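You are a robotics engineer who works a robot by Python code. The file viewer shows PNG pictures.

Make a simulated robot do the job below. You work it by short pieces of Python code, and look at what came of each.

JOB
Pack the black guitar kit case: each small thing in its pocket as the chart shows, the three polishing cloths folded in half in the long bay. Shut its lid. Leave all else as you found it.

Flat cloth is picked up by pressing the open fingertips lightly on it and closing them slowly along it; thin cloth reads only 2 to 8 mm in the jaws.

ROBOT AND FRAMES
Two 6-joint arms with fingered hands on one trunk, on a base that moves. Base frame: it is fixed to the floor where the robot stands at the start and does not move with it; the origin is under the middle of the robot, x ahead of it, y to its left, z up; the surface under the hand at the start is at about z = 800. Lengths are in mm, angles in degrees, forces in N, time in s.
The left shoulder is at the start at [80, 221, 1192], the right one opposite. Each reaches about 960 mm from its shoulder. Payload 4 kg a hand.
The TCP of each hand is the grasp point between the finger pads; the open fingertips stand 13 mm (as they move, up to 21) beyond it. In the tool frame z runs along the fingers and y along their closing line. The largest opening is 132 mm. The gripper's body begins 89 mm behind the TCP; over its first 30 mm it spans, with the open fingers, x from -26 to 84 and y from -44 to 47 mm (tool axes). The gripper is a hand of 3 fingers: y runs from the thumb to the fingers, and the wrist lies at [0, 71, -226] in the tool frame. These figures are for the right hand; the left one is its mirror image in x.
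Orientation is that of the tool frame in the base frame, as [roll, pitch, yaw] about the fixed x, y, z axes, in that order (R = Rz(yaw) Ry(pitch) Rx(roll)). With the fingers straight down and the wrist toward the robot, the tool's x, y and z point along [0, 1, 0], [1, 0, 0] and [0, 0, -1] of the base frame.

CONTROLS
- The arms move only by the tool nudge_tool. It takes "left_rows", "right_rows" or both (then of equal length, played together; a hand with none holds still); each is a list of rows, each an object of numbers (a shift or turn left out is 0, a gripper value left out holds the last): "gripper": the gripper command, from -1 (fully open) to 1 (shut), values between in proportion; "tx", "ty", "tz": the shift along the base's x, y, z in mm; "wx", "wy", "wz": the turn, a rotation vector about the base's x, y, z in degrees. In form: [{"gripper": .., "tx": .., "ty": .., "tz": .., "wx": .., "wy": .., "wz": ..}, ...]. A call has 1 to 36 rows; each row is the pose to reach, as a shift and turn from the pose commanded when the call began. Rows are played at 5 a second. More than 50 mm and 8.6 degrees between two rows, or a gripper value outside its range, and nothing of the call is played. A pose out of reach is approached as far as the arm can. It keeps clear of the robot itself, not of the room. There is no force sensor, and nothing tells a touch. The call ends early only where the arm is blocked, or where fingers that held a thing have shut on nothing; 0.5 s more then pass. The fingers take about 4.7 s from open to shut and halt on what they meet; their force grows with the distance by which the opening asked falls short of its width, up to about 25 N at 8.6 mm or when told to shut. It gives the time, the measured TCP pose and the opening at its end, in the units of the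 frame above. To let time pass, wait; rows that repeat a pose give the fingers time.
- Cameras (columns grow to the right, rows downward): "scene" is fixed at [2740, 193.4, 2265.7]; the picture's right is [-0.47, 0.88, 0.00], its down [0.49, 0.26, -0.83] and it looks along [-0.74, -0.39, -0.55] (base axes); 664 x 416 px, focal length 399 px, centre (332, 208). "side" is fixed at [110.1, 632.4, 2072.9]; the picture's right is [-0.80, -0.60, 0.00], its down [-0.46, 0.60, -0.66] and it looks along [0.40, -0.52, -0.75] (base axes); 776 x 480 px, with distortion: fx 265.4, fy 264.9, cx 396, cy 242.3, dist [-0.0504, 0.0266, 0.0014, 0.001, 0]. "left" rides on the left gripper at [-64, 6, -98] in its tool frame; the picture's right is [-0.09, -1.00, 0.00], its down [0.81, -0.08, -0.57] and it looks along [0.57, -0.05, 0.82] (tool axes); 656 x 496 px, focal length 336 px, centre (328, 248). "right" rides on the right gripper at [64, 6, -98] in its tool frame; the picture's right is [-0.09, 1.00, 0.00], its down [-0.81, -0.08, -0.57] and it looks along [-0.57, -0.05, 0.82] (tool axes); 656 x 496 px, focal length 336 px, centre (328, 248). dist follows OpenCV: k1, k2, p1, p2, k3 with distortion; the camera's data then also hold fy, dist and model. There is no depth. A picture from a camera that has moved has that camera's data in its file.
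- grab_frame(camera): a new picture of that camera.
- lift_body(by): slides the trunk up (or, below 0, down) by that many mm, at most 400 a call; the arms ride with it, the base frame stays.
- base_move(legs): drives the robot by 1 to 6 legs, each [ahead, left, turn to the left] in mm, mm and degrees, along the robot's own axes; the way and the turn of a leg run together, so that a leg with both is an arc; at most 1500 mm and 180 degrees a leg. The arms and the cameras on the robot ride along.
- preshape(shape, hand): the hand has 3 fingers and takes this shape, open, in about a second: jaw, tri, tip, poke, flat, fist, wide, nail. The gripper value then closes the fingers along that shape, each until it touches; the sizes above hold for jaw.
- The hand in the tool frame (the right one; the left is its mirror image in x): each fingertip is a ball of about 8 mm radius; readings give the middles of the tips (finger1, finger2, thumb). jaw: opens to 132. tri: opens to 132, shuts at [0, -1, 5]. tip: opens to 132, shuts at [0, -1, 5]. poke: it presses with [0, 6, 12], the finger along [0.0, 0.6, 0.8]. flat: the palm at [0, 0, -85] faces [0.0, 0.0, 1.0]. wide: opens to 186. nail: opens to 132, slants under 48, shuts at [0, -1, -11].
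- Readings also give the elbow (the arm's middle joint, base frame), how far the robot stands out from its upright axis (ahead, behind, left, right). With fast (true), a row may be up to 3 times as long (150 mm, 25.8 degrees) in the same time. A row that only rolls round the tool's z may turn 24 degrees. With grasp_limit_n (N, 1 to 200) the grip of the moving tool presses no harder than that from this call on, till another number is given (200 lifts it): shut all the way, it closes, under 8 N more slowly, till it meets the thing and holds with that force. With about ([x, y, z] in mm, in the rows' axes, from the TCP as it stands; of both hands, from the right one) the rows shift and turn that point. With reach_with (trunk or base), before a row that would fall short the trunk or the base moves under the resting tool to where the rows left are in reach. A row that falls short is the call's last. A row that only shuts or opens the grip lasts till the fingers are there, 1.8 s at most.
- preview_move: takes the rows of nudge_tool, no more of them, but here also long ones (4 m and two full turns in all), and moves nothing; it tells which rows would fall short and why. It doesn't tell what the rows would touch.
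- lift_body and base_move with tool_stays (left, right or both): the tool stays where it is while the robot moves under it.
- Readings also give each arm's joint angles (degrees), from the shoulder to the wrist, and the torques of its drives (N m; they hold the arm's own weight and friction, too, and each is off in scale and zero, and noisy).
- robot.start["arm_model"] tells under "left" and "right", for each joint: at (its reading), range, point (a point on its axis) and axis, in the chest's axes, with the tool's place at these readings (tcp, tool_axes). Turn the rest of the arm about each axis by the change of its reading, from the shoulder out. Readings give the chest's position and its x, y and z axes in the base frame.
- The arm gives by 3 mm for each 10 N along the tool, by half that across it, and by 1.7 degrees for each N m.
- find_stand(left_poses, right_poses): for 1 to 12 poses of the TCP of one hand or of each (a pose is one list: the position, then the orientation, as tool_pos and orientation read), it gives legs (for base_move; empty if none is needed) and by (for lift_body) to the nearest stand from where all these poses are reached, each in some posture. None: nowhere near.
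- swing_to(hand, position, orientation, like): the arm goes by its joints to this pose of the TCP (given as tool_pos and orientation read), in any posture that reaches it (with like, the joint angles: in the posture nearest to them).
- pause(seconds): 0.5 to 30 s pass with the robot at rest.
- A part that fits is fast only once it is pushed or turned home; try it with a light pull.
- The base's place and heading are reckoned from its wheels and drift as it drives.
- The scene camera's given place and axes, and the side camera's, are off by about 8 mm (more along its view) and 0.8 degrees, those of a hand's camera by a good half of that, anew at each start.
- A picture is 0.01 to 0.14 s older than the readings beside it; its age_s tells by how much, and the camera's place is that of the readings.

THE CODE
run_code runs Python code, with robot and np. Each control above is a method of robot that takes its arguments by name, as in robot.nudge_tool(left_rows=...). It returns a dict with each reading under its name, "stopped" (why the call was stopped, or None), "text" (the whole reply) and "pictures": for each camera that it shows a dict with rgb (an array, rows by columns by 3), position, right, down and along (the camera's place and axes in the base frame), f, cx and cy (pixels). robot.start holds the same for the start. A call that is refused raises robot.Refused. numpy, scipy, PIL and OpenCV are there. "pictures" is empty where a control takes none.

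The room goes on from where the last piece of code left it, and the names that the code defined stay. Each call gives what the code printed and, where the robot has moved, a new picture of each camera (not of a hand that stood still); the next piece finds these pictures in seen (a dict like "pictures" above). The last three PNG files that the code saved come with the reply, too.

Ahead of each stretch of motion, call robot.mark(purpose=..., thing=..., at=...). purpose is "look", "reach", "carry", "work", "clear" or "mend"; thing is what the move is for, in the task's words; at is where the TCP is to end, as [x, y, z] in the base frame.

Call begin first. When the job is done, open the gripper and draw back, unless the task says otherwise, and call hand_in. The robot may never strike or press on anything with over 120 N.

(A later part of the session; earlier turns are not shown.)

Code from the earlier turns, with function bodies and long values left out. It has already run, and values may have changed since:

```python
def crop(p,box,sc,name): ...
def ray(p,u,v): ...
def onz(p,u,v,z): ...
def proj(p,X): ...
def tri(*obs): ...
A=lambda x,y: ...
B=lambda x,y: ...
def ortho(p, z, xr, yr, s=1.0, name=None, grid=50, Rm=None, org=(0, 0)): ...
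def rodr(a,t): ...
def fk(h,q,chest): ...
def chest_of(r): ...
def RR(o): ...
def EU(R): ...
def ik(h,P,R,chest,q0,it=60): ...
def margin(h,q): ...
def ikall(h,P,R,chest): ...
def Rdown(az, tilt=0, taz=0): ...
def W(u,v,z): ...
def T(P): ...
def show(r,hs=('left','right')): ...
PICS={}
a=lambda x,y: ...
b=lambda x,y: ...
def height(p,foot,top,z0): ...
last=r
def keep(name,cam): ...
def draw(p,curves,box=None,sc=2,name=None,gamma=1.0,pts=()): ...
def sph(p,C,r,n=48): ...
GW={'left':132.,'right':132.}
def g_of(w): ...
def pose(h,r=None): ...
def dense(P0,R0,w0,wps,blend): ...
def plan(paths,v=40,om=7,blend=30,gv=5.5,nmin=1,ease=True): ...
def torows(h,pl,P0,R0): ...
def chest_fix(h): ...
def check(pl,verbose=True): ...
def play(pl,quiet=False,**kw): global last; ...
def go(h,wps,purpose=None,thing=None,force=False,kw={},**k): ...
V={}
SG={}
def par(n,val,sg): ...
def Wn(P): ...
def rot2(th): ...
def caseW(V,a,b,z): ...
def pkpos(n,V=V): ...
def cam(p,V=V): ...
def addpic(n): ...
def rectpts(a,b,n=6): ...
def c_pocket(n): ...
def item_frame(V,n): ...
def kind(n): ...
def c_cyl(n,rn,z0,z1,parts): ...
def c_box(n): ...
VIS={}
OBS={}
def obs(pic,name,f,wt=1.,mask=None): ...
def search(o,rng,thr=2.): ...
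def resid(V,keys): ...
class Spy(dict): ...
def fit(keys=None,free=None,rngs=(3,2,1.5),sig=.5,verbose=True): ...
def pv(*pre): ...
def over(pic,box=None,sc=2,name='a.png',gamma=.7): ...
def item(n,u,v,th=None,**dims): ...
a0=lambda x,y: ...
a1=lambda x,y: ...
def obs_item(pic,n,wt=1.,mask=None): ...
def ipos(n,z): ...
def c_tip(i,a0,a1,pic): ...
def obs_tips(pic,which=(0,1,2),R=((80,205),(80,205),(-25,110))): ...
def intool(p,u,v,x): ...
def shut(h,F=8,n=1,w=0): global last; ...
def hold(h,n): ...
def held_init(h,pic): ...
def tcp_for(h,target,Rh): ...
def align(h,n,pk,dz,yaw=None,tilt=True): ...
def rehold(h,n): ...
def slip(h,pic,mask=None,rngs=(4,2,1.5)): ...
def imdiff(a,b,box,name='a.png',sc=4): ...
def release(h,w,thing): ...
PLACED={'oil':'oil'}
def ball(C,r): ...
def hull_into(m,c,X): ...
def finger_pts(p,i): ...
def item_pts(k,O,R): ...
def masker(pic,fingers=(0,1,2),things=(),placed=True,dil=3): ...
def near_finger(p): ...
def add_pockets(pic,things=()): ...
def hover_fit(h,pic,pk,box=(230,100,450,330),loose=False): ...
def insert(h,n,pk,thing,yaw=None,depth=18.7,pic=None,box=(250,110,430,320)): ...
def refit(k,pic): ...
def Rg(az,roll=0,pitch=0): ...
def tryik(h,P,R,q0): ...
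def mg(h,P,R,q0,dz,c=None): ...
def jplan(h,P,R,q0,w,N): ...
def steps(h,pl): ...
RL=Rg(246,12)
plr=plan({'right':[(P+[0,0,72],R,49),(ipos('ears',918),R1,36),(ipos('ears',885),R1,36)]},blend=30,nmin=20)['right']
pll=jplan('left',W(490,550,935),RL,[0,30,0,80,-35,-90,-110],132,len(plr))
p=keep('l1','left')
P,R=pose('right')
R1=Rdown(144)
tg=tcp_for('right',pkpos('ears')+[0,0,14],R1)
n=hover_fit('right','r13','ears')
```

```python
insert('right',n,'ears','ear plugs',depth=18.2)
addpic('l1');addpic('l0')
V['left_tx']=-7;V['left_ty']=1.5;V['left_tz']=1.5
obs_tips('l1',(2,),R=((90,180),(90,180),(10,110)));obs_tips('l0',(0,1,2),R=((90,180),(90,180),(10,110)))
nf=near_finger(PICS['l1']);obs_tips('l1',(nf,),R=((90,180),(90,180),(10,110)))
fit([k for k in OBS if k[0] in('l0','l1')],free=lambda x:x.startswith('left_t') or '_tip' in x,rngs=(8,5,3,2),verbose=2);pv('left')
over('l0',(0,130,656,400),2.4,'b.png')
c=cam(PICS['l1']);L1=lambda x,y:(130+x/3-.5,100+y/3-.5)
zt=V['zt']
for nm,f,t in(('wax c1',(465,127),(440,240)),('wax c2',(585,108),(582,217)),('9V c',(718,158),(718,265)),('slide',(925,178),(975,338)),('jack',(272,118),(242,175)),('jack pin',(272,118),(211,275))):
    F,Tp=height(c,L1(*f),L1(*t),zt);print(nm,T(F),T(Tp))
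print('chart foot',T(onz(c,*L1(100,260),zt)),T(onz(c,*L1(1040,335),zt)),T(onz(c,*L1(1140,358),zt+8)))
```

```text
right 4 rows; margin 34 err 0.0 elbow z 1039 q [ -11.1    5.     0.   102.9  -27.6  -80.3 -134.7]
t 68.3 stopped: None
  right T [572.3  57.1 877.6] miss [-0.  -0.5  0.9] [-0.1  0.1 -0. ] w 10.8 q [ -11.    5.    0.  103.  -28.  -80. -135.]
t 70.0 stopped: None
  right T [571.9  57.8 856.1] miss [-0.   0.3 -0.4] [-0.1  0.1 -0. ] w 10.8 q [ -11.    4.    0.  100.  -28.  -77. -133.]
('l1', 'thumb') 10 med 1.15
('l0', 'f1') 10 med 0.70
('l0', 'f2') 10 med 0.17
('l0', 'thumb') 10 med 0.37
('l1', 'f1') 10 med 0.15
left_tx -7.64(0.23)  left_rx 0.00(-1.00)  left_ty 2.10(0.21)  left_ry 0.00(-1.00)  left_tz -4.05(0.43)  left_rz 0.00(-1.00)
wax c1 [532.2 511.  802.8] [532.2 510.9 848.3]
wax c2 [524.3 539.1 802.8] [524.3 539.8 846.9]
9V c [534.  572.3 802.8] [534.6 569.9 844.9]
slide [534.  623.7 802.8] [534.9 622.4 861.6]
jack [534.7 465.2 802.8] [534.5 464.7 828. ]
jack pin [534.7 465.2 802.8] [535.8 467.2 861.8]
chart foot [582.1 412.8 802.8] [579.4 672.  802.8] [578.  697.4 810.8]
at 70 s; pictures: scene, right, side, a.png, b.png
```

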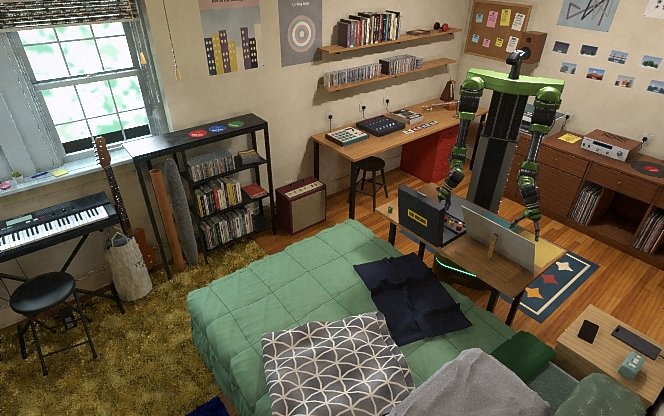

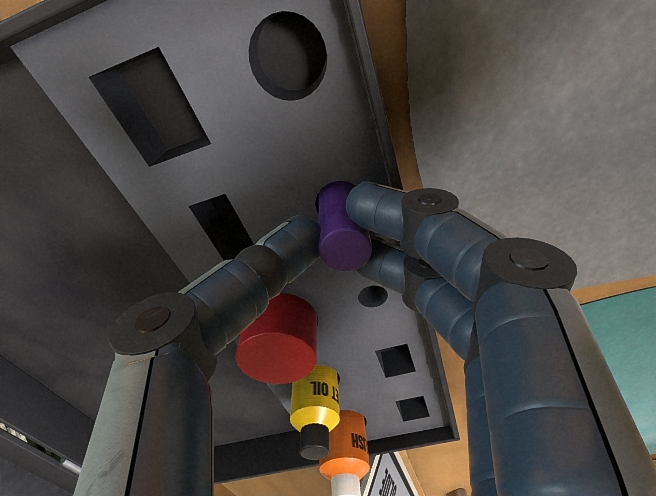

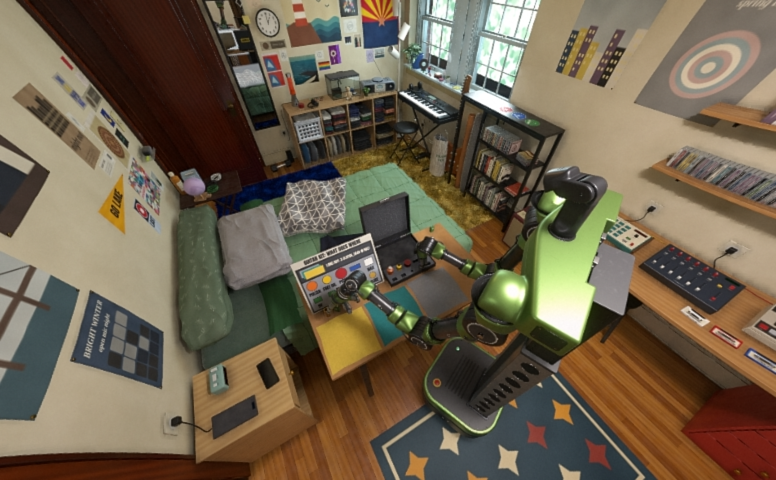

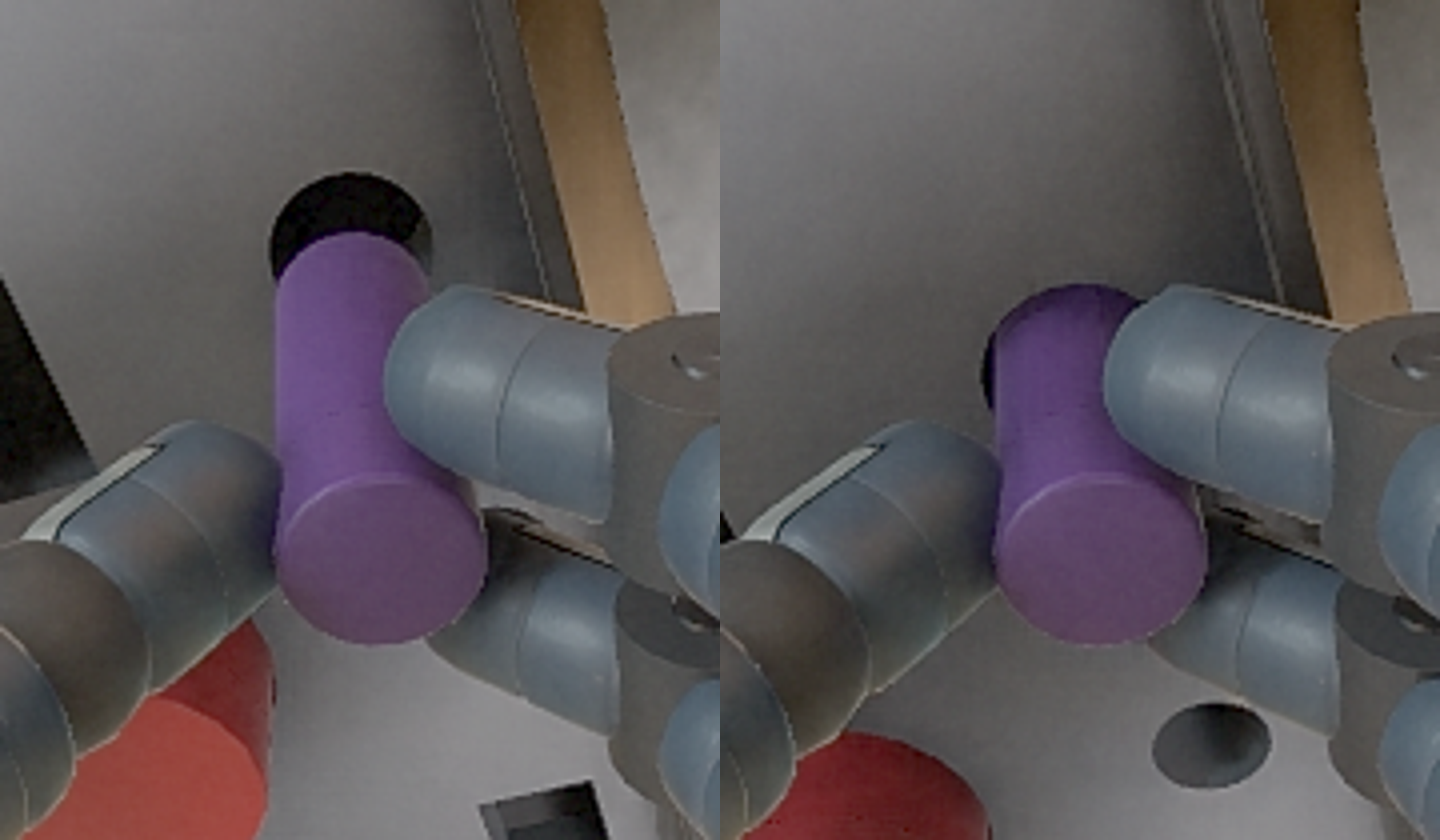

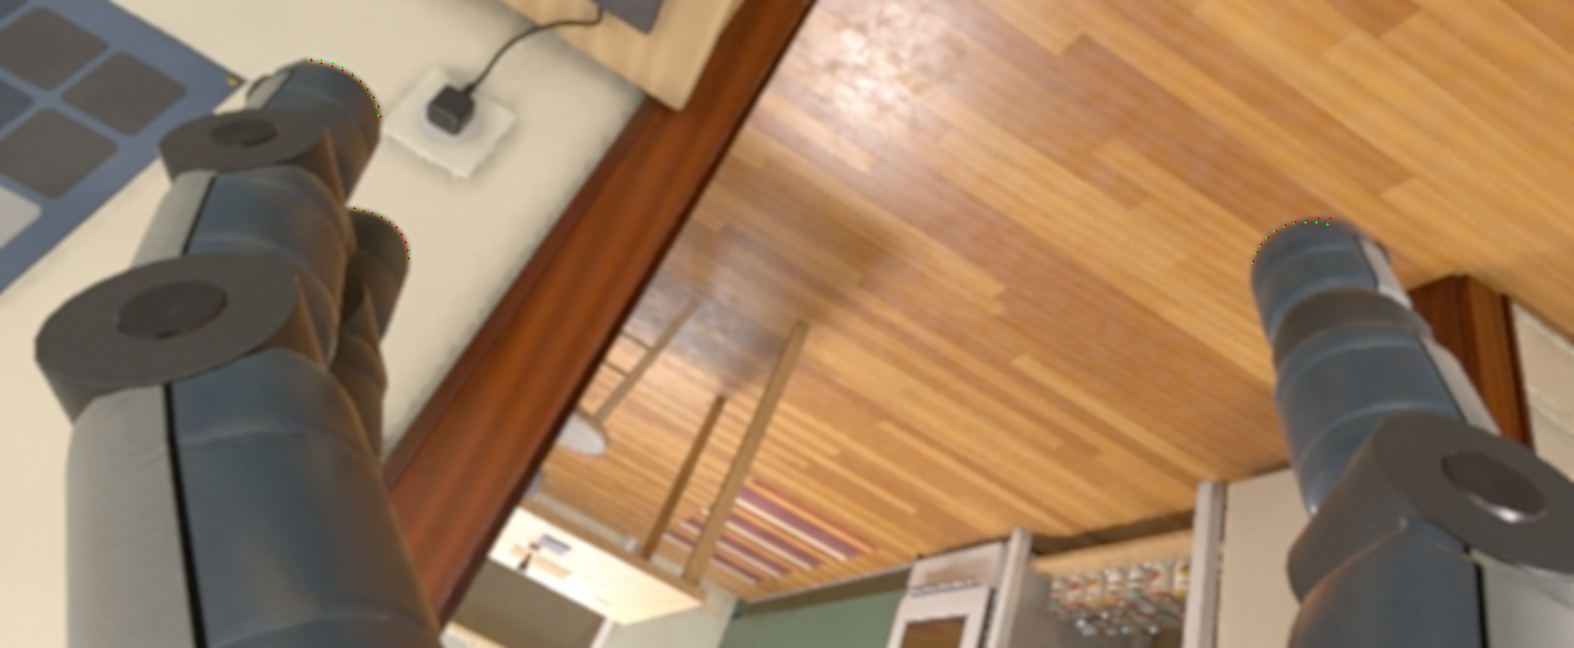

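```python
item('wax',540,528.5,15,a=12.2,b=15.2,h=45)
item('9V2',548,576,-55,a=7.83,b=12.78,h=43.9)
for k in'abh': SG['9V2_'+k]=(V['9V_'+k],.2)
item('slide',545,625,r=11.6,h=59)
item('jack',541,464.5,r=6.3,h1=25,rc=3.1,h2=29,h=57)
def obs_item(pic,n,wt=1.,mask=None):
    k=kind(n)
    if k=='jack':
        obs(pic,n+'_body',c_cyl(n,'_r',None,'_h1','bst'),wt,mask);obs(pic,n+'_cap',c_cyl(n,'_rc','_h2','_h','s'),wt,mask)
    elif k in('oil','polish'):
        obs(pic,n+'_body',c_cyl(n,'_r',None,'_h1','bst'),wt,mask);obs(pic,n+'_cap',c_cyl(n,'_rc','_h2','_h','st'),wt,mask)
    elif k+'_r' in V: obs(pic,n,c_cyl(n,'_r',None,'_h','bst'),wt,mask)
    else: obs(pic,n,c_box(n),wt,mask)
c=cam(PICS['l1'])
print('9V2 top',[T(onz(c,*L1(*q),zt+43.9)) for q in((718,265),(675,303),(748,364),(802,328))], 'terminals',[T(onz(c,*L1(*q),zt+47)) for q in((721,311),(758,343))])
print('wax top',[T(onz(c,*L1(*q),zt+45)) for q in((440,240),(582,217),(604,310),(468,322))])
for n_ in('wax','9V2','slide','jack'): obs_item('l1',n_)
over('l1',(180,120,500,250),5,'a.png',.9)
```

```text
9V2 top [array([533.3, 569.5, 846.7]), array([544.5, 562. , 846.7]), array([560.5, 581.6, 846.7]), array([548.4, 591.4, 846.7])] terminals [array([543.1, 571.8, 849.8]), array([551.3, 581.7, 849.8])]
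wax top [array([532.6, 510.8, 847.8]), array([523.7, 539.8, 847.8]), array([547.3, 546.6, 847.8]), array([554.2, 516.7, 847.8])]
at 70 s; pictures: a.png
```

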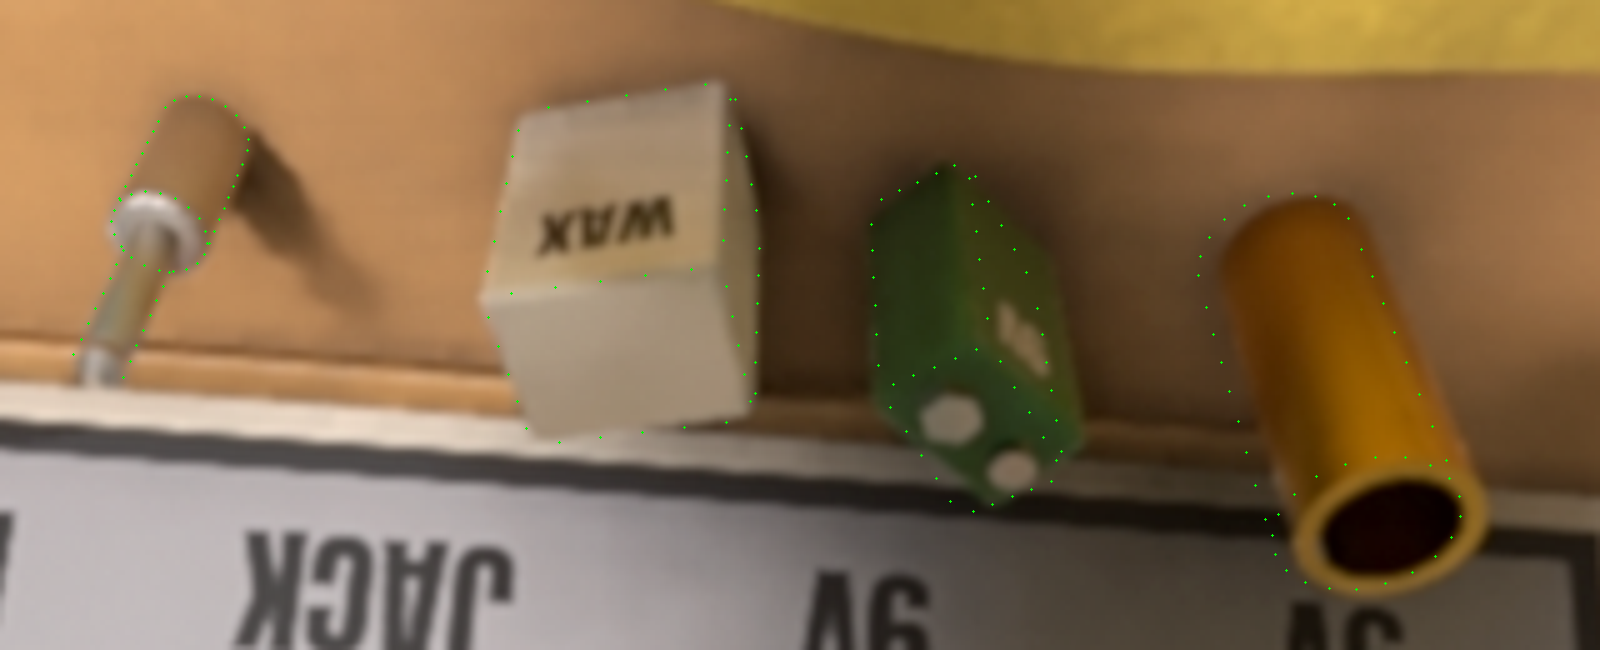

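```python
V['9V2_th']=-40;SG['9V2_th']=(-40,10);V['9V2_u']=547;V['9V2_v']=576.5;V['slide_v']=627;V['slide_u']=546
VIS.pop(('9V2','l1'),None)
fit([k for k in OBS if k[0]=='l1'],free=lambda x:x.split('_')[0] in('wax','9V2','slide','jack'),rngs=(4,3,2,1.5))
for k in('wax','9V2','slide','jack'): pv(k+'_')
over('l1',(180,120,500,250),5,'a.png',.9)
for nm,q in(('f1 dist',(447,197,22)),('f1 mid',(545,261,23.5)),('th mid',(132,325,11.5))): print(nm,intool(PICS['r3'],*q))
for nm,q in(('f1 dist',(432,200,22)),('f1 mid',(530,258,23.5)),('th mid',(152,318,11.5))): print(nm,intool(PICS['r12'] if 'name' in PICS['r12'] else dict(PICS['r12'],name='r12'),*q))
qL=last['left_joint angles']
for az in(206,220,234):
  for roll in(0,10,20):
    print(az,roll,'slide',mg('left',ipos('slide',860),Rg(az,roll),qL,0),'pk',*[mg('left',pkpos('slide')+[0,0,z],Rg(a2,roll),[-40,25,0,70,-30,-90,-130],0) for a2 in(190,205,220) for z in(35,90)])
for roll in(0,10,15,20,25):
    print('wax',roll,mg('left',ipos('wax',846),Rg(261,roll),qL,0),*[mg('left',pkpos('wax')+[0,0,z],Rg(247,roll),[-40,25,0,70,-30,-90,-100],0) for z in(22,55,90)])
```

```text
('l1', 'thumb') 9 med 1.00
wax_u 540.19(0.26)  wax_v 528.26(0.08)  wax_th 16.89(0.42)  wax_a 12.12(0.17)  wax_b 15.25(0.08)  wax_h 44.03(0.38)
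9V2_u 547.07(0.17)  9V2_v 576.88(0.11)  9V2_th -39.66(0.61)  9V2_a 7.96(0.10)  9V2_b 12.56(0.13)  9V2_h 43.90(0.18)
slide_u 544.84(0.21)  slide_v 627.76(0.15)  slide_r 11.11(0.10)  slide_h 56.53(0.36)
jack_u 541.02(0.20)  jack_v 464.63(0.11)  jack_r 6.40(0.07)  jack_h1 25.76(0.35)  jack_rc 3.03(0.08)  jack_h2 29.00(5.00)  jack_h 57.00(5.00)
f1 dist [ 22.   32.3 -13.9]
f1 mid [ 23.5  42.  -46.2]
th mid [ 11.5 -48.2 -45.1]
f1 dist [ 22.   28.  -14.9]
f1 mid [ 23.5  39.8 -45. ]
th mid [ 11.5 -44.1 -43.1]
206 0 slide  13 pk  41  34  34  26  27  19
206 10 slide   8 pk  46  39  38  31  29  22
206 20 slide   3 pk  53  45  44  37  34  28
220 0 slide  32 pk  41  34  34  26  27  19
220 10 slide  29 pk  46  39  38  31  29  22
220 20 slide  25 pk  53  45  44  37  34  28
234 0 slide  39 pk  41  34  34  26  27  19
234 10 slide  48 pk  46  39  38  31  29  22
234 20 slide  47 pk  53  45  44  37  34  28
wax 0  32   -   -   -
wax 10  36   -   -  19
wax 15  39   -  24  18
wax 20  42  19  24  18
wax 25  46  30  24  20
at 70 s; pictures: a.png
```

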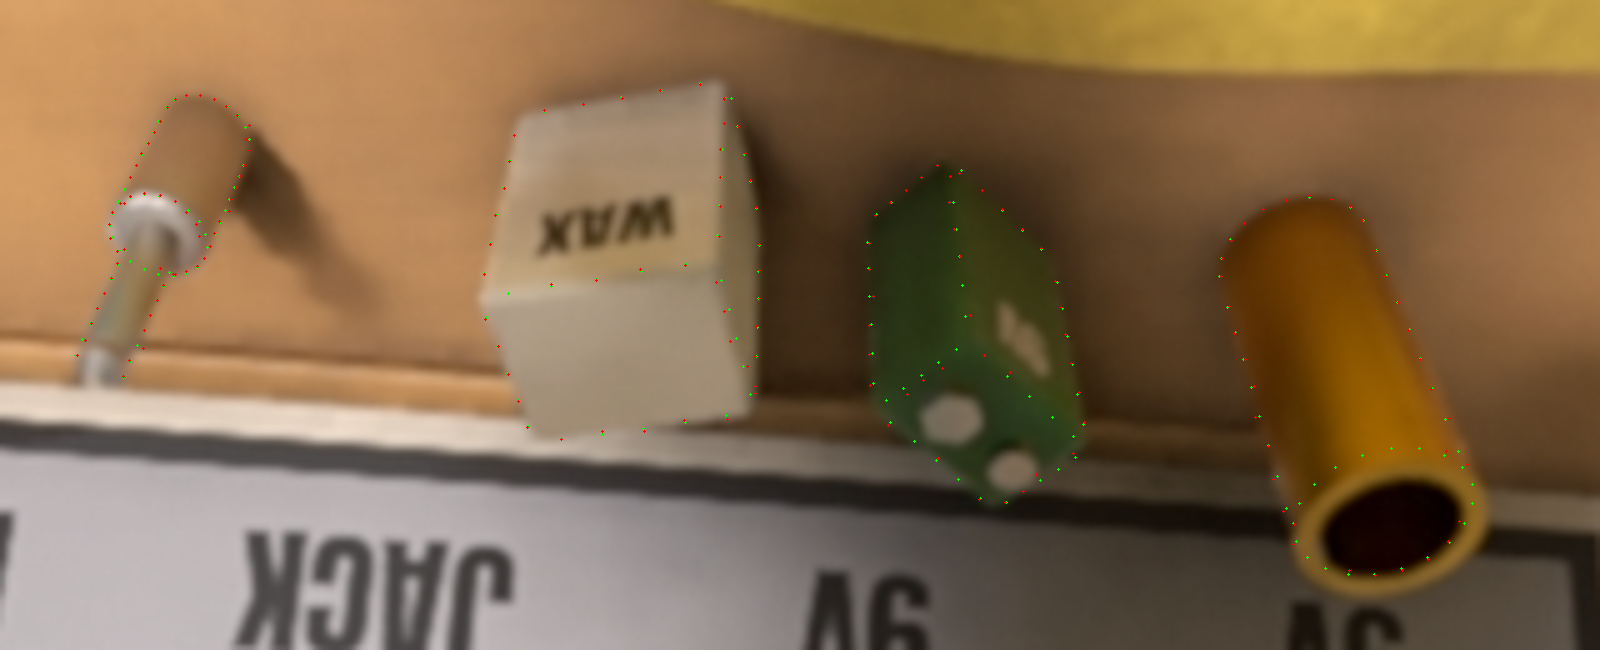

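```python
V['slide_h']=60;V['slide_r']=11.5;V['slide_u']=545.3
fit([('l1','slide')],free=lambda x:x.startswith('slide'),rngs=(1.5,1.5));pv('slide')
release('right',27,'ear plugs');PLACED['ears']='ears'
P,R=pose('right');RP=Rg(85,-18)
plr=plan({'right':[(P+[0,0,62],R,30),(W(700,-290,935),RP,42)]},blend=30,nmin=18)['right']
pll=plan({'left':[(ipos('slide',897),Rg(222),44)]},nmin=len(plr),gv=6.5)['left'];print(len(plr),len(pll))
assert check({'right':plr,'left':pll})
robot.mark(purpose='reach',thing='slide',at=pll[-1][0].round(1).tolist())
play({'right':plr,'left':pll})
p=keep('l2','left');print(p['tips'])
```

```text
slide_u 545.14(0.21)  slide_v 627.92(0.16)  slide_r 11.39(0.10)  slide_h 60.00(0.34)
t 71.1 stopped None w 26.2 tips [[12.0, 21.0, 5.3], [-11.3, 20.7, 5.2], [0.2, -22.4, 3.9]] T [571.9  57.9 856.1]
18 18
right 18 rows; margin 29 err 0.0 elbow z 1039 q [  34.9   11.7    0.   102.   -26.2  -78.6 -115.9]
left 18 rows; margin 32 err 0.0 elbow z 1074 q [   7.8   39.4    0.    54.5  -24.3  -60.7 -140.1]
t 75.3 stopped: None
  right T [ 700.1 -290.7  934.3] miss [-0.1 -0.7 -0.7] [-0.2 -0.4  0. ] w 40.0 q [  35.   11.    0.  102.  -26.  -78. -116.]
  left T [544.7 628.1 897.6] miss [-0.3  0.3  0.6] [-0.   0.  -0.2] w 44.0 q [   8.   39.    0.   55.  -24.  -61. -140.]
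[[-12.2  29.8   4.9]
 [ 12.3  29.    5.2]
 [ -0.5 -29.7   3.5]]
at 75 s; pictures: scene, right, left, side
```

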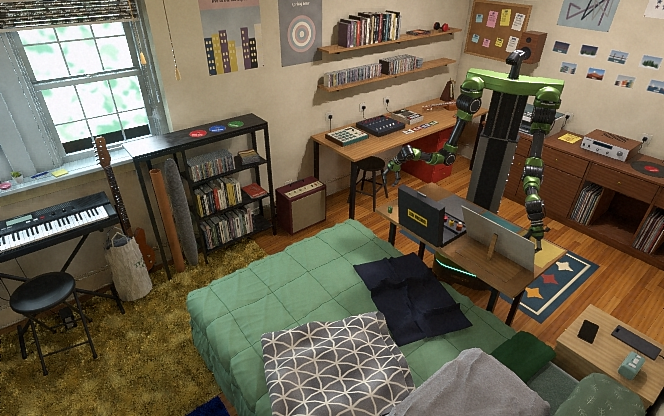

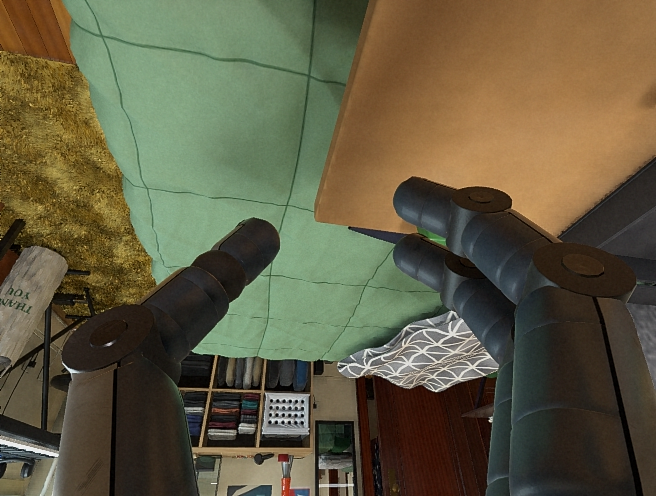

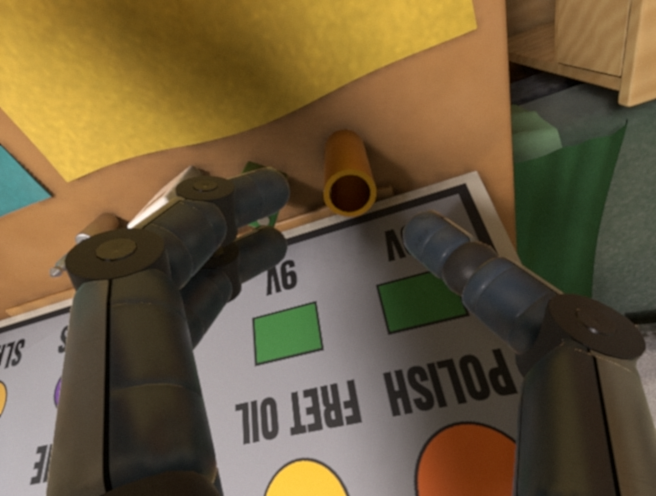

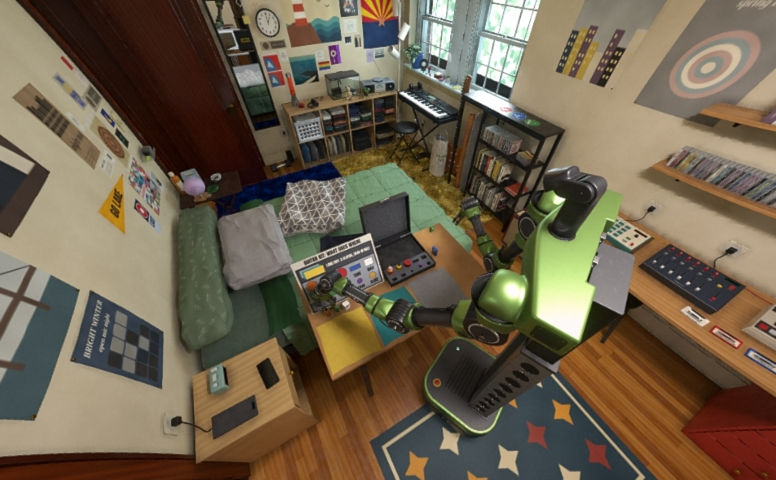

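```python
addpic('l2');obs_tips('l2');obs_item('l2','slide')
# chart plane with its two green boxes
par('ch_u',584,8);par('ch_th',1,3);par('ch_lean',25,6)
def chart_frame(V):
    t=np.radians(V['ch_th']);l=np.radians(V['ch_lean']);nu=np.array([np.cos(t),np.sin(t),0]);ev=np.array([-np.sin(t),np.cos(t),0]);up=nu*np.sin(l)+np.array([0,0,np.cos(l)])
    return np.array([V['ch_u'],500,803.]),ev,up
def on_chart(c,u,v):
    O,ev,up=chart_frame(V);o,d=ray(c,u,v);o=T(o);d=T(d);nn=np.cross(ev,up);X=o+d*((O-o)@nn)/(d@nn);return np.array([(X-O)@ev,(X-O)@up])
c1=cam(PICS['l1']);c2=cam(PICS['l2'])
pts=[]
for a_,b_ in(((587,514),(253,318)),((744,523),(317,301)),((741,631),(323,349)),((581,621),(257,365)),((881,533),(377,285)),((884,639),(388,333))):
    X,e=tri((c1,*L1(*a_)),(c2,*b_));pts.append(T(X));print(T(X),e)
print('oil dot',T(tri((c1,*L1(650,831)),(c2,303,459))[0]))
fit([('l2','slide')],free=lambda x:x in('slide_u','slide_v'),rngs=(6,4),verbose=0)
fit([k for k in OBS if k[0] in('l0','l1','l2')],free=lambda x:x not in('zt','tipr'),rngs=(4,3,2,1.5));pv('left','slide','l2_p')
over('l2',(200,110,500,300),5,'a.png',.8)
```

```text
[612.2 548.5 853.8] [0.5, 0.5]
[612.4 590.5 852.6] [0.5, 0.5]
[624.8 590.3 878.3] [0.5, 0.5]
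[626.5 548.9 877.8] [0.6, 0.6]
[611.7 627.6 852.7] [0.4, 0.4]
[623.4 627.5 878.5] [0.4, 0.4]
oil dot [653.3 569.9 920.3]
('l1', 'thumb') 9 med 0.58
('l0', 'f1') 10 med 0.71
('l0', 'thumb') 9 med 0.54
('l2', 'f2') 9 med 1.22
('l2', 'thumb') 8 med 0.52
left_tx -7.34(0.41)  left_rx -0.05(0.16)  left_ty 2.29(0.38)  left_ry -0.16(0.15)  left_tz -4.09(0.41)  left_rz 0.47(0.13)  slide_u 547.16(0.49)  slide_v 629.40(0.38)  slide_r 11.67(0.06)  slide_h 59.48(0.33)  l2_px -0.25(0.31)  l2_py -0.38(0.30)  l2_pz 0.06(0.33)
at 75 s; pictures: a.png
```

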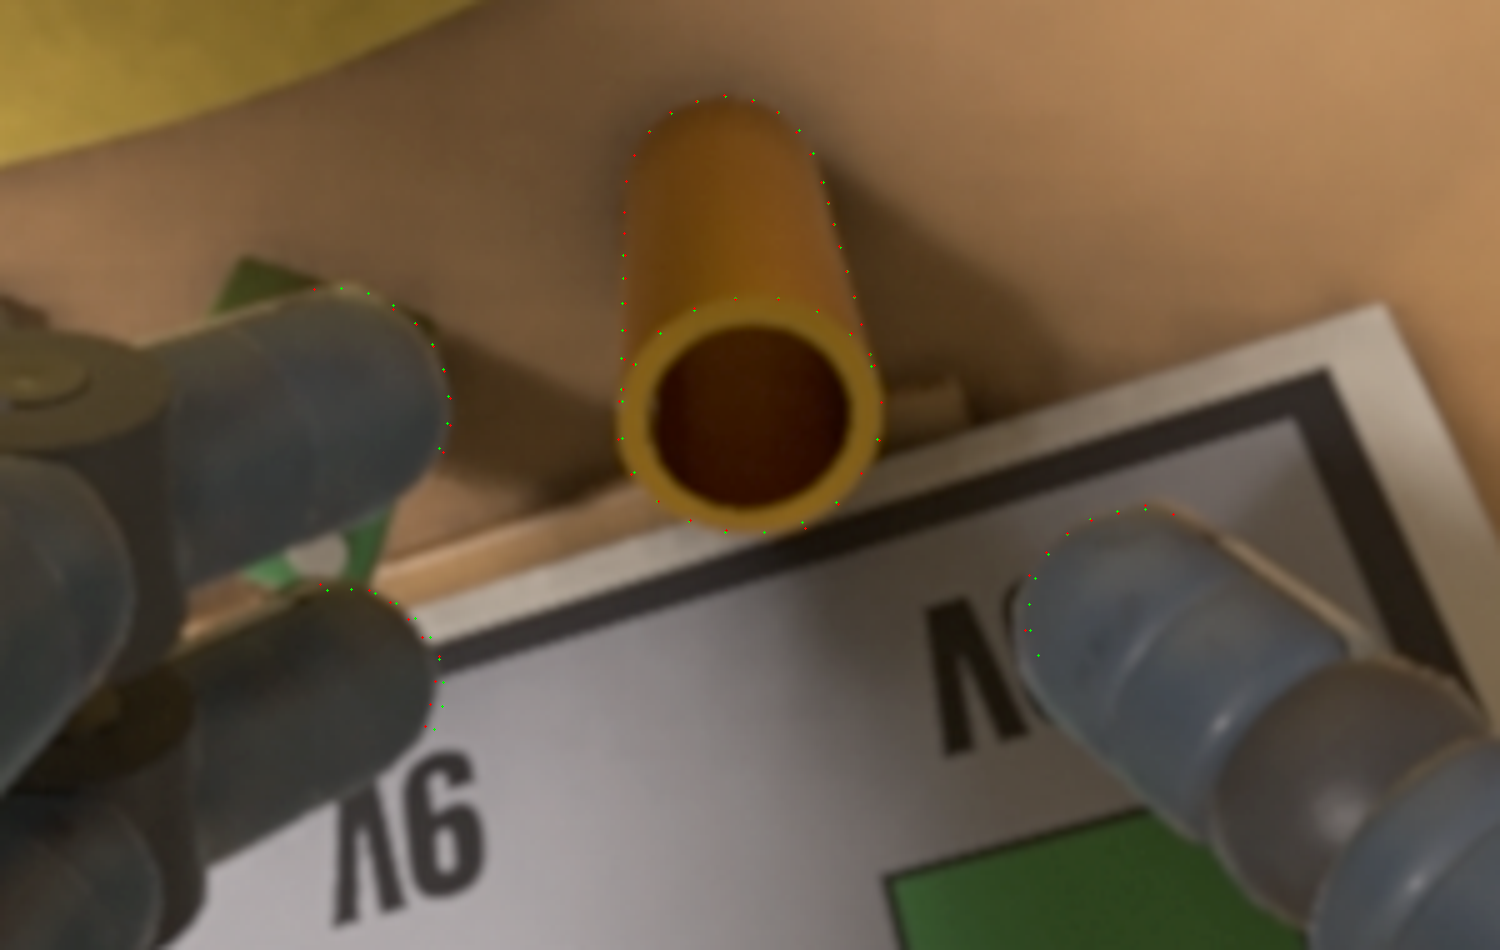

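```python
R1=Rg(222)
go('left',[(ipos('slide',858.5)-R1[:,1]*1.3,R1,33)],'reach','slide',v=16)
shut('left',8);hold('left','slide');keep('l3','left')
P,R=pose('left');R1=Rg(200);tg=tcp_for('left',pkpos('slide')+[0,0,15],R1)
go('left',[(P+W(-8,0,82),R),(W(530,300,945),Rg(212)),(tg+[0,0,42],R1),(tg,R1)],'carry','slide',blend=30,v=42)
p=keep('l4','left')
```

```text
left 5 rows; margin 32 err 0.0 elbow z 1142 q [   8.    41.4    0.    44.6  -26.4  -53.4 -136. ]
t 76.9 stopped: None
  left T [548.1 630.4 858.6] miss [ 0.3 -0.3  0.1] [-0.   0.  -0.2] w 33.0 q [   8.   41.    0.   44.  -26.  -53. -136.]
t 78.7 stopped None w 17.0 tips [[-11.9, 15.0, 4.7], [12.0, 14.2, 5.4], [-0.5, -17.2, 3.4]] T [548.1 630.2 858. ]
left 20 rows; margin 24 err 0.0 elbow z 1071 q [ -52.9   36.3    0.    59.5  -38.9  -83.2 -106.5]
t 83.3 stopped: None
  left T [571.9  -0.4 897.5] miss [-0.2 -1.4 -0.2] [ 0.  -0.1  0.3] w 16.8 q [ -53.   36.    0.   59.  -39.  -83. -106.]
at 83 s; pictures: scene, left, side
```

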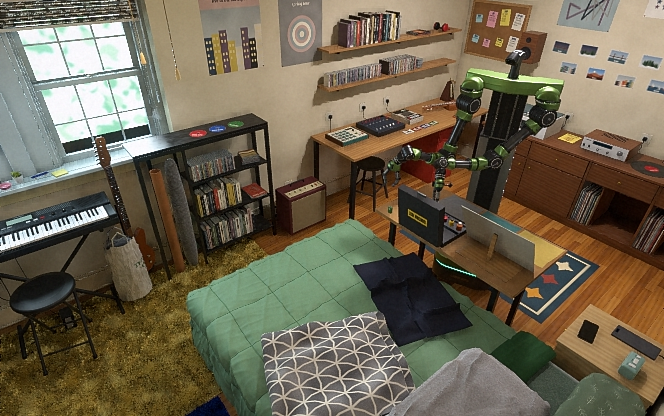

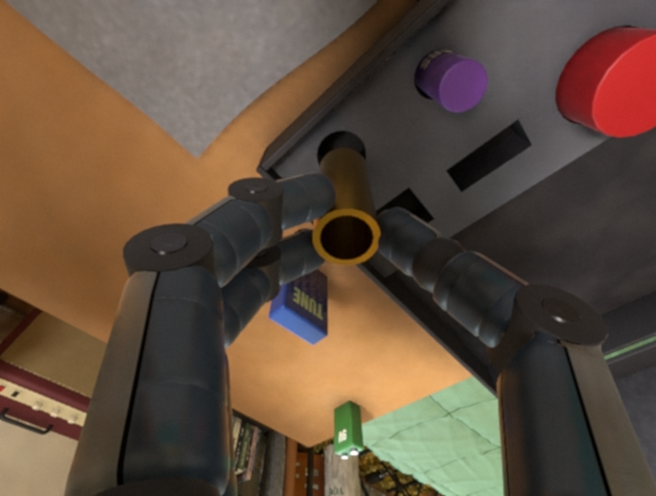

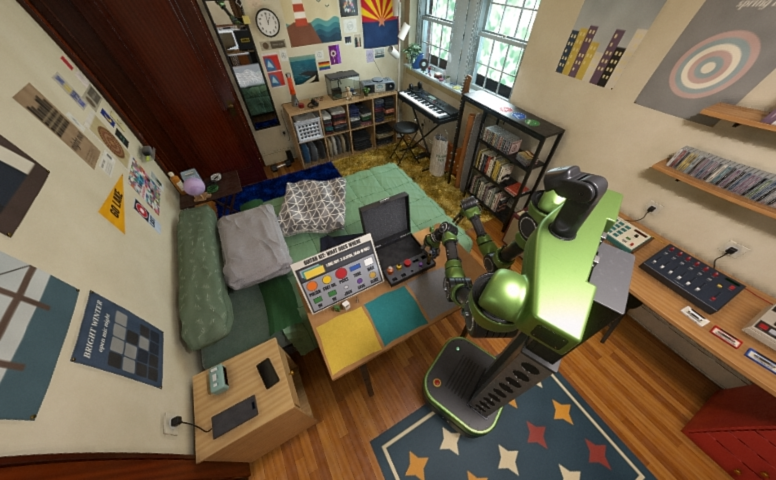

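```python
addpic('l4');pic='l4'
for k in'xyz': SG['l4_p'+k]=(0,1.2);SG['l4_w'+k]=(0,.12)
n=held_init('left',pic);p=PICS[pic]
obs_item(pic,n,mask=masker(pic,fingers=(near_finger(p),),placed=False,dil=1))
fit([k for k in OBS if k[0]==pic],free=lambda x:'@'+pic in x,rngs=(4,2,1.5))
add_pockets(pic,[n]);obs_item(pic,'9V');obs_item(pic,'tuner',mask=masker(pic,things=[n]))
fit([k for k in OBS if k[0]==pic],free=lambda x:x.startswith('l4_') or '@l4' in x,rngs=(5,3))
fit([k for k in OBS if k[0][0]=='l'],free=lambda x:x.startswith(('left','l0','l1','l2','l4','wax','9V2','slide','jack')),rngs=(3,2,1.5));pv('left','l4_','slide','wax','9V2','jack')
def report(h,n,pk):
    O,Ri=item_frame(V,n);x=Ri[:,0];pic=n.split('@')[1]
    print('foot-pocket',T(O)-T(pkpos(pk)),'axis(T)',T(Ri[:,2])*57.3,'yaw %.1f'%((np.degrees(np.arctan2(x[1],x[0]))+24-V['cth']+45)%90-45),'pic shift',np.array([V[pic+'_p'+k] for k in'xyz']))
report('left',n,'slide');over('l4',(260,110,550,470),3.5,'a.png',.55)
```

```text
('l4', 'pk_wax') 8 med 0.52
('l4', 'tuner') 21 med 0.56
('l1', 'thumb') 8 med 0.62
('l0', 'f1') 10 med 1.33
('l0', 'thumb') 8 med 0.97
('l2', 'f2') 10 med 0.94
('l4', 'pk_wax') 8 med 0.57
('l4', 'tuner') 21 med 0.58
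left_tx -7.75(0.32)  left_rx -0.03(0.10)  left_ty 2.27(0.27)  left_ry 0.12(0.10)  left_tz -4.36(0.40)  left_rz 0.08(0.09)  wax_u 540.78(0.53)  wax_v 529.19(0.37)  wax_th 17.59(0.46)  wax_a 11.69(0.20)  wax_b 15.26(0.09)  wax_h 45.26(0.49)  9V2_u 548.18(0.45)  9V2_v 578.08(0.38)  9V2_th -39.66(0.62)  9V2_a 7.96(0.11)  9V2_b 12.63(0.13)  9V2_h 43.90(0.18)  slide_u 546.69(0.45)  slide_v 629.76(0.38)  slide_r 11.71(0.06)  slide_h 59.60(0.29)  jack_u 541.93(0.53)  jack_v 465.35(0.44)  jack_r 6.41(0.08)  jack_h1 25.87(0.35)  jack_rc 3.03(0.09)  jack_h2 29.05(5.00)  jack_h 57.02(5.00)  l4_px 0.35(0.35)  l4_wx -0.02(0.10)  l4_py -1.73(0.34)  l4_wy 0.04(0.10)  l4_pz 0.02(0.40)  l4_wz 0.14(0.10)  slide@l4_u 571.72(0.22)  slide@l4_v -0.96(0.18)  slide@l4_dz 40.25(0.46)  slide@l4_ax 0.90(0.18)  slide@l4_ay -0.33(0.25)  slide@l4_th -21.50(5.00)
foot-pocket [ 1.4 -1.6 15.6] axis(T) [-0.6 -0.7 57.3] yaw -22.6 pic shift [ 0.3 -1.7  0. ]
at 83 s; pictures: a.png
```

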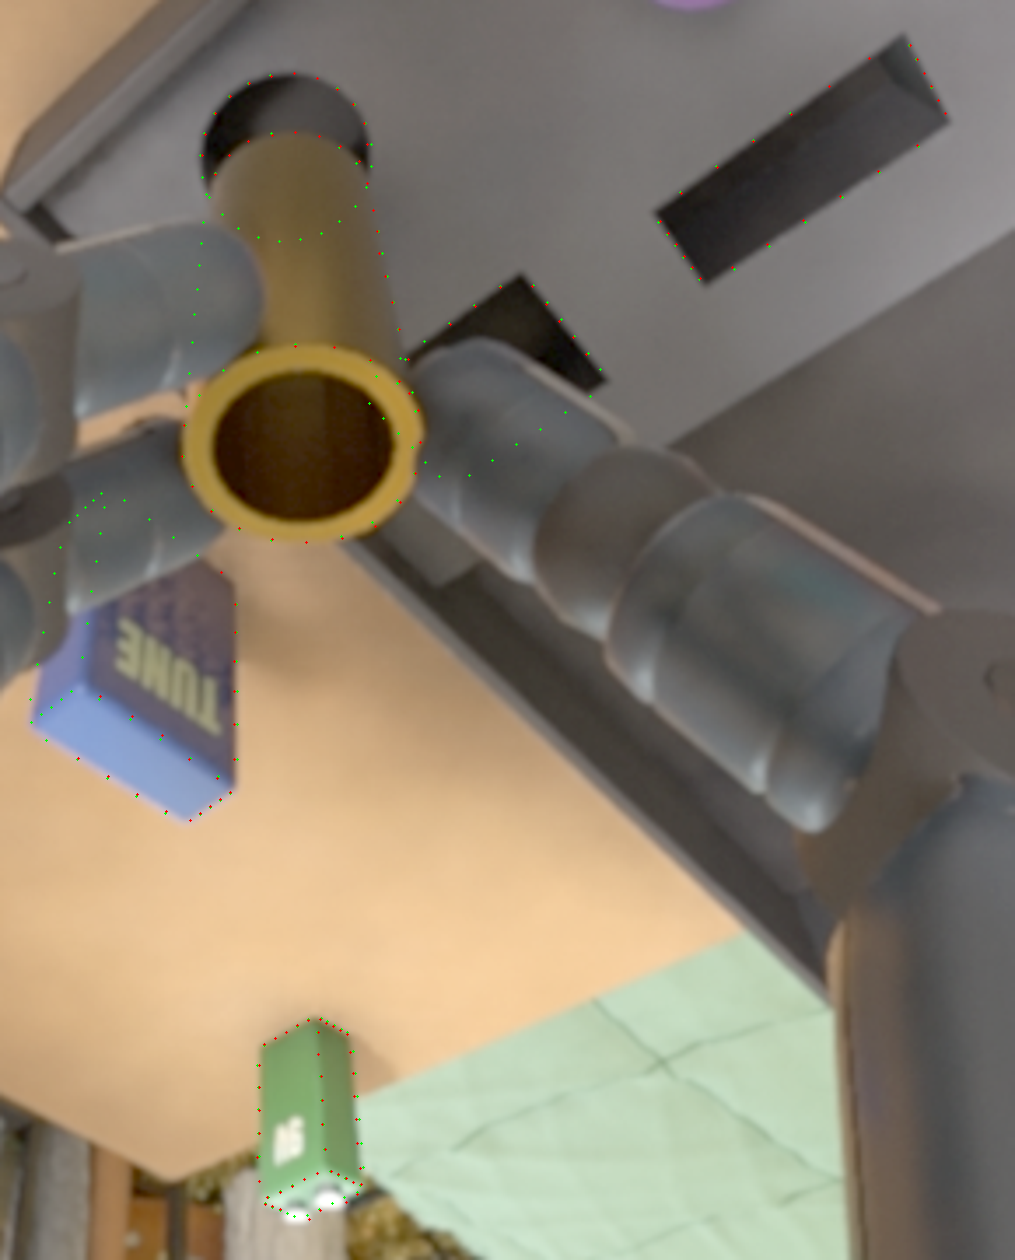

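```python
Pt,Rq=align('left',n,'slide',2);rehold('left',n)
go('left',[(Pt,Rq)],'carry','slide',v=8)
n=hover_fit('left','l5','slide',(280,110,420,290),loose=True)
```

```text
left 4 rows; margin 32 err 0.0 elbow z 1130 q [ -52.4   36.3    0.    57.4  -38.   -81.5 -105.4]
t 85.1 stopped: None
  left T [570.7   2.9 884.5] miss [0.  1.1 0.6] [ 0.2 -0.3 -0. ] w 16.8 q [ -52.   36.    0.   58.  -38.  -82. -106.]
('l5', 'slide@l5') 26 med 0.67
foot-pocket [-3.2  2.2  2.1] axis(T) [ 4.7 -3.2 57. ] yaw -22.6 pic shift [-0.8 -0.6  3.6] sd [np.float64(0.43), np.float64(0.28), np.float64(0.61), np.float64(0.52), np.float64(0.25)]
in-hand change [-2.6  1.5  0.4]
at 85 s; pictures: scene, left, side, a.png
```

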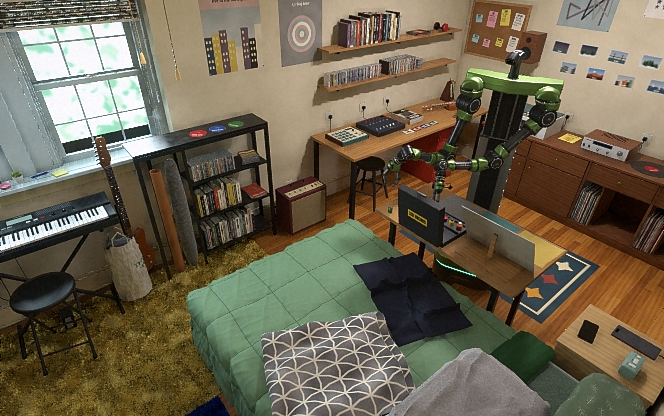

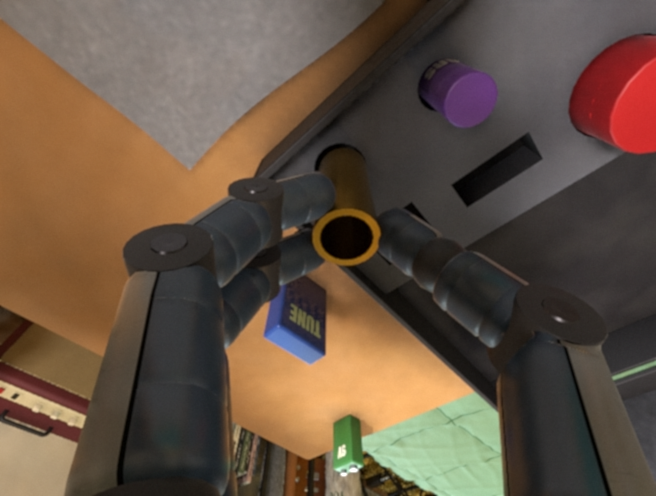

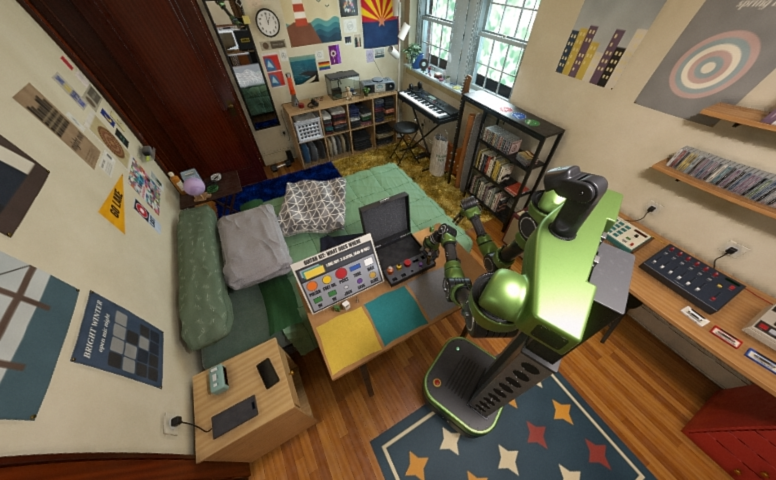

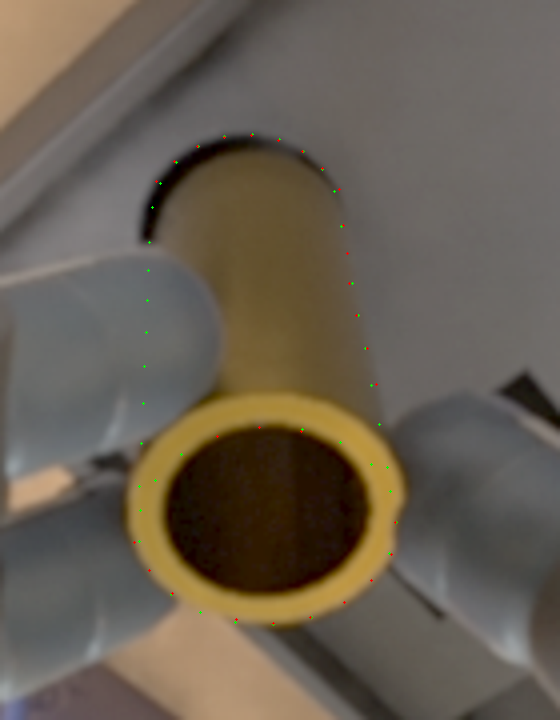

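```python
def camT(pic):
    c=cam(PICS[pic]);return c['position'],np.stack([c['right'],c['down'],c['along']],1)
def carry_pose(n0,pic):
    p0=n0.split('@')[1];a,A_=camT(p0);b,B_=camT(pic);O,Ri=item_frame(V,n0)
    O=b+B_@A_.T@(O-a);e=EU(B_@A_.T@Ri);t=T(O);n=kind(n0)+'@'+pic
    par(n+'_u',t[0],1);par(n+'_v',t[1],1);par(n+'_dz',t[2]-V['zt'],.7);par(n+'_ax',e[0],1);par(n+'_ay',e[1],1);par(n+'_th',e[2]+24,2);return n
def second(h,n0,pic,pk,box=(280,110,420,290)):
    if pic not in PICS: keep(pic,h)
    for k in[k for k in OBS if k[0]==pic]: del OBS[k]
    addpic(pic);p0=n0.split('@')[1]
    for k in'xyz': par(pic+'_p'+k,V[p0+'_p'+k],.6);par(pic+'_w'+k,V[p0+'_w'+k],.07)
    n=carry_pose(n0,pic);add_pockets(pic,[n])
    fit([k for k in OBS if k[0]==pic],free=lambda x:x.startswith(pic+'_'),rngs=(3,2,1.5))
    n=carry_pose(n0,pic);report(h,n,pk)
    obs_item(pic,n);obs(pic,'pk_'+pk,c_pocket(pk));over(pic,box,5,'a.png',.55)
    for k in[k for k in OBS if k[0]==pic and ('@' in k[1] or k[1]=='pk_'+pk)]: del OBS[k]
    return n
n=second('left','slide@l4','l5','slide')
```

```text
foot-pocket [0.  0.4 3.2] axis(T) [-0.3 -0.3 57.3] yaw -22.6 pic shift [ 0.3 -2.6  0.7]
at 85 s; pictures: a.png
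```

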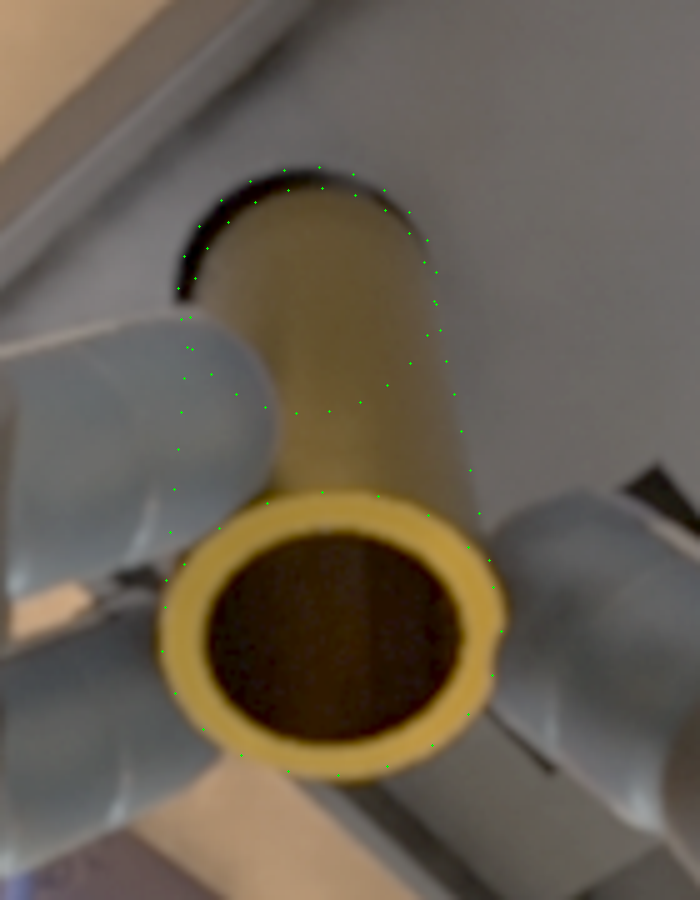

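```python
def down(h,n,pk,thing,extra=(0,0,0),depth=18.2,yaw=None,box=(250,110,430,320)):
    Pt,Rq=align(h,n,pk,-depth,yaw);Pt=Pt+np.array(extra);P,R=pose(h)
    pl=plan({h:[(Pt,Rq)]},v=7)[h]
    pl=[(np.r_[Pt[:2],P[2]-.8],Rq,GW[h])]*(np.linalg.norm((Pt-P)[:2])>.4)+[(np.r_[Pt[:2],a[2]],Rq,c) for a,b,c in pl]
    robot.mark(purpose='carry',thing=thing,at=[round(float(x),1) for x in Pt]);play({h:pl})
    pre=n.split('@')[1];keep(pre+'in',h);imdiff(pre,pre+'in',box)
down('left',n,'slide','slide',extra=pose('left')[1][:,1]*.3)
```

```text
Traceback (most recent call last):
  File "code45", line 8, in <module>
    down('left',n,'slide','slide',extra=pose('left')[1][:,1]*.3)
    ~~~~^^^^^^^^^^^^^^^^^^^^^^^^^^^^^^^^^^^^^^^^^^^^^^^^^^^^^^^^
  File "code45", line 5, in down
    pl=[(np.r_[Pt[:2],P[2]-.8],Rq,GW[h])]*(np.linalg.norm((Pt-P)[:2])>.4)+[(np.r_[Pt[:2],a[2]],Rq,c) for a,b,c in pl]
       ~~~~~~~~~~~~~~~~~~~~~~~~~~~~~~~~~~^^~~~~~~~~~~~~~~~~~~~~~~~~~~~~~~
TypeError: can't multiply sequence by non-int of type 'numpy.bool'
at 85 s; pictures: none, as the robot has not moved
```

```python
def down(h,n,pk,thing,extra=(0,0,0),depth=18.2,yaw=None,box=(250,110,430,320)):
    Pt,Rq=align(h,n,pk,-depth,yaw);Pt=Pt+np.array(extra);P,R=pose(h)
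    pl=plan({h:[(Pt,Rq)]},v=7)[h]
    pl=[(np.r_[Pt[:2],P[2]-.8],Rq,GW[h])]*int(np.linalg.norm((Pt-P)[:2])>.4)+[(np.r_[Pt[:2],a[2]],Rq,c) for a,b,c in pl]
    robot.mark(purpose='carry',thing=thing,at=[round(float(x),1) for x in Pt]);play({h:pl})
    pre=n.split('@')[1];keep(pre+'in',h);imdiff(pre,pre+'in',box)
down('left',n,'slide','slide',extra=pose('left')[1][:,1]*.3)
```

```text
t 86.5 stopped: None
  left T [570.6   2.7 863.7] miss [0.  0.2 0.6] [-0.   0.1 -0. ] w 16.8 q [ -52.   37.    0.   54.  -38.  -79. -103.]
at 86 s; pictures: scene, left, side, a.png
```

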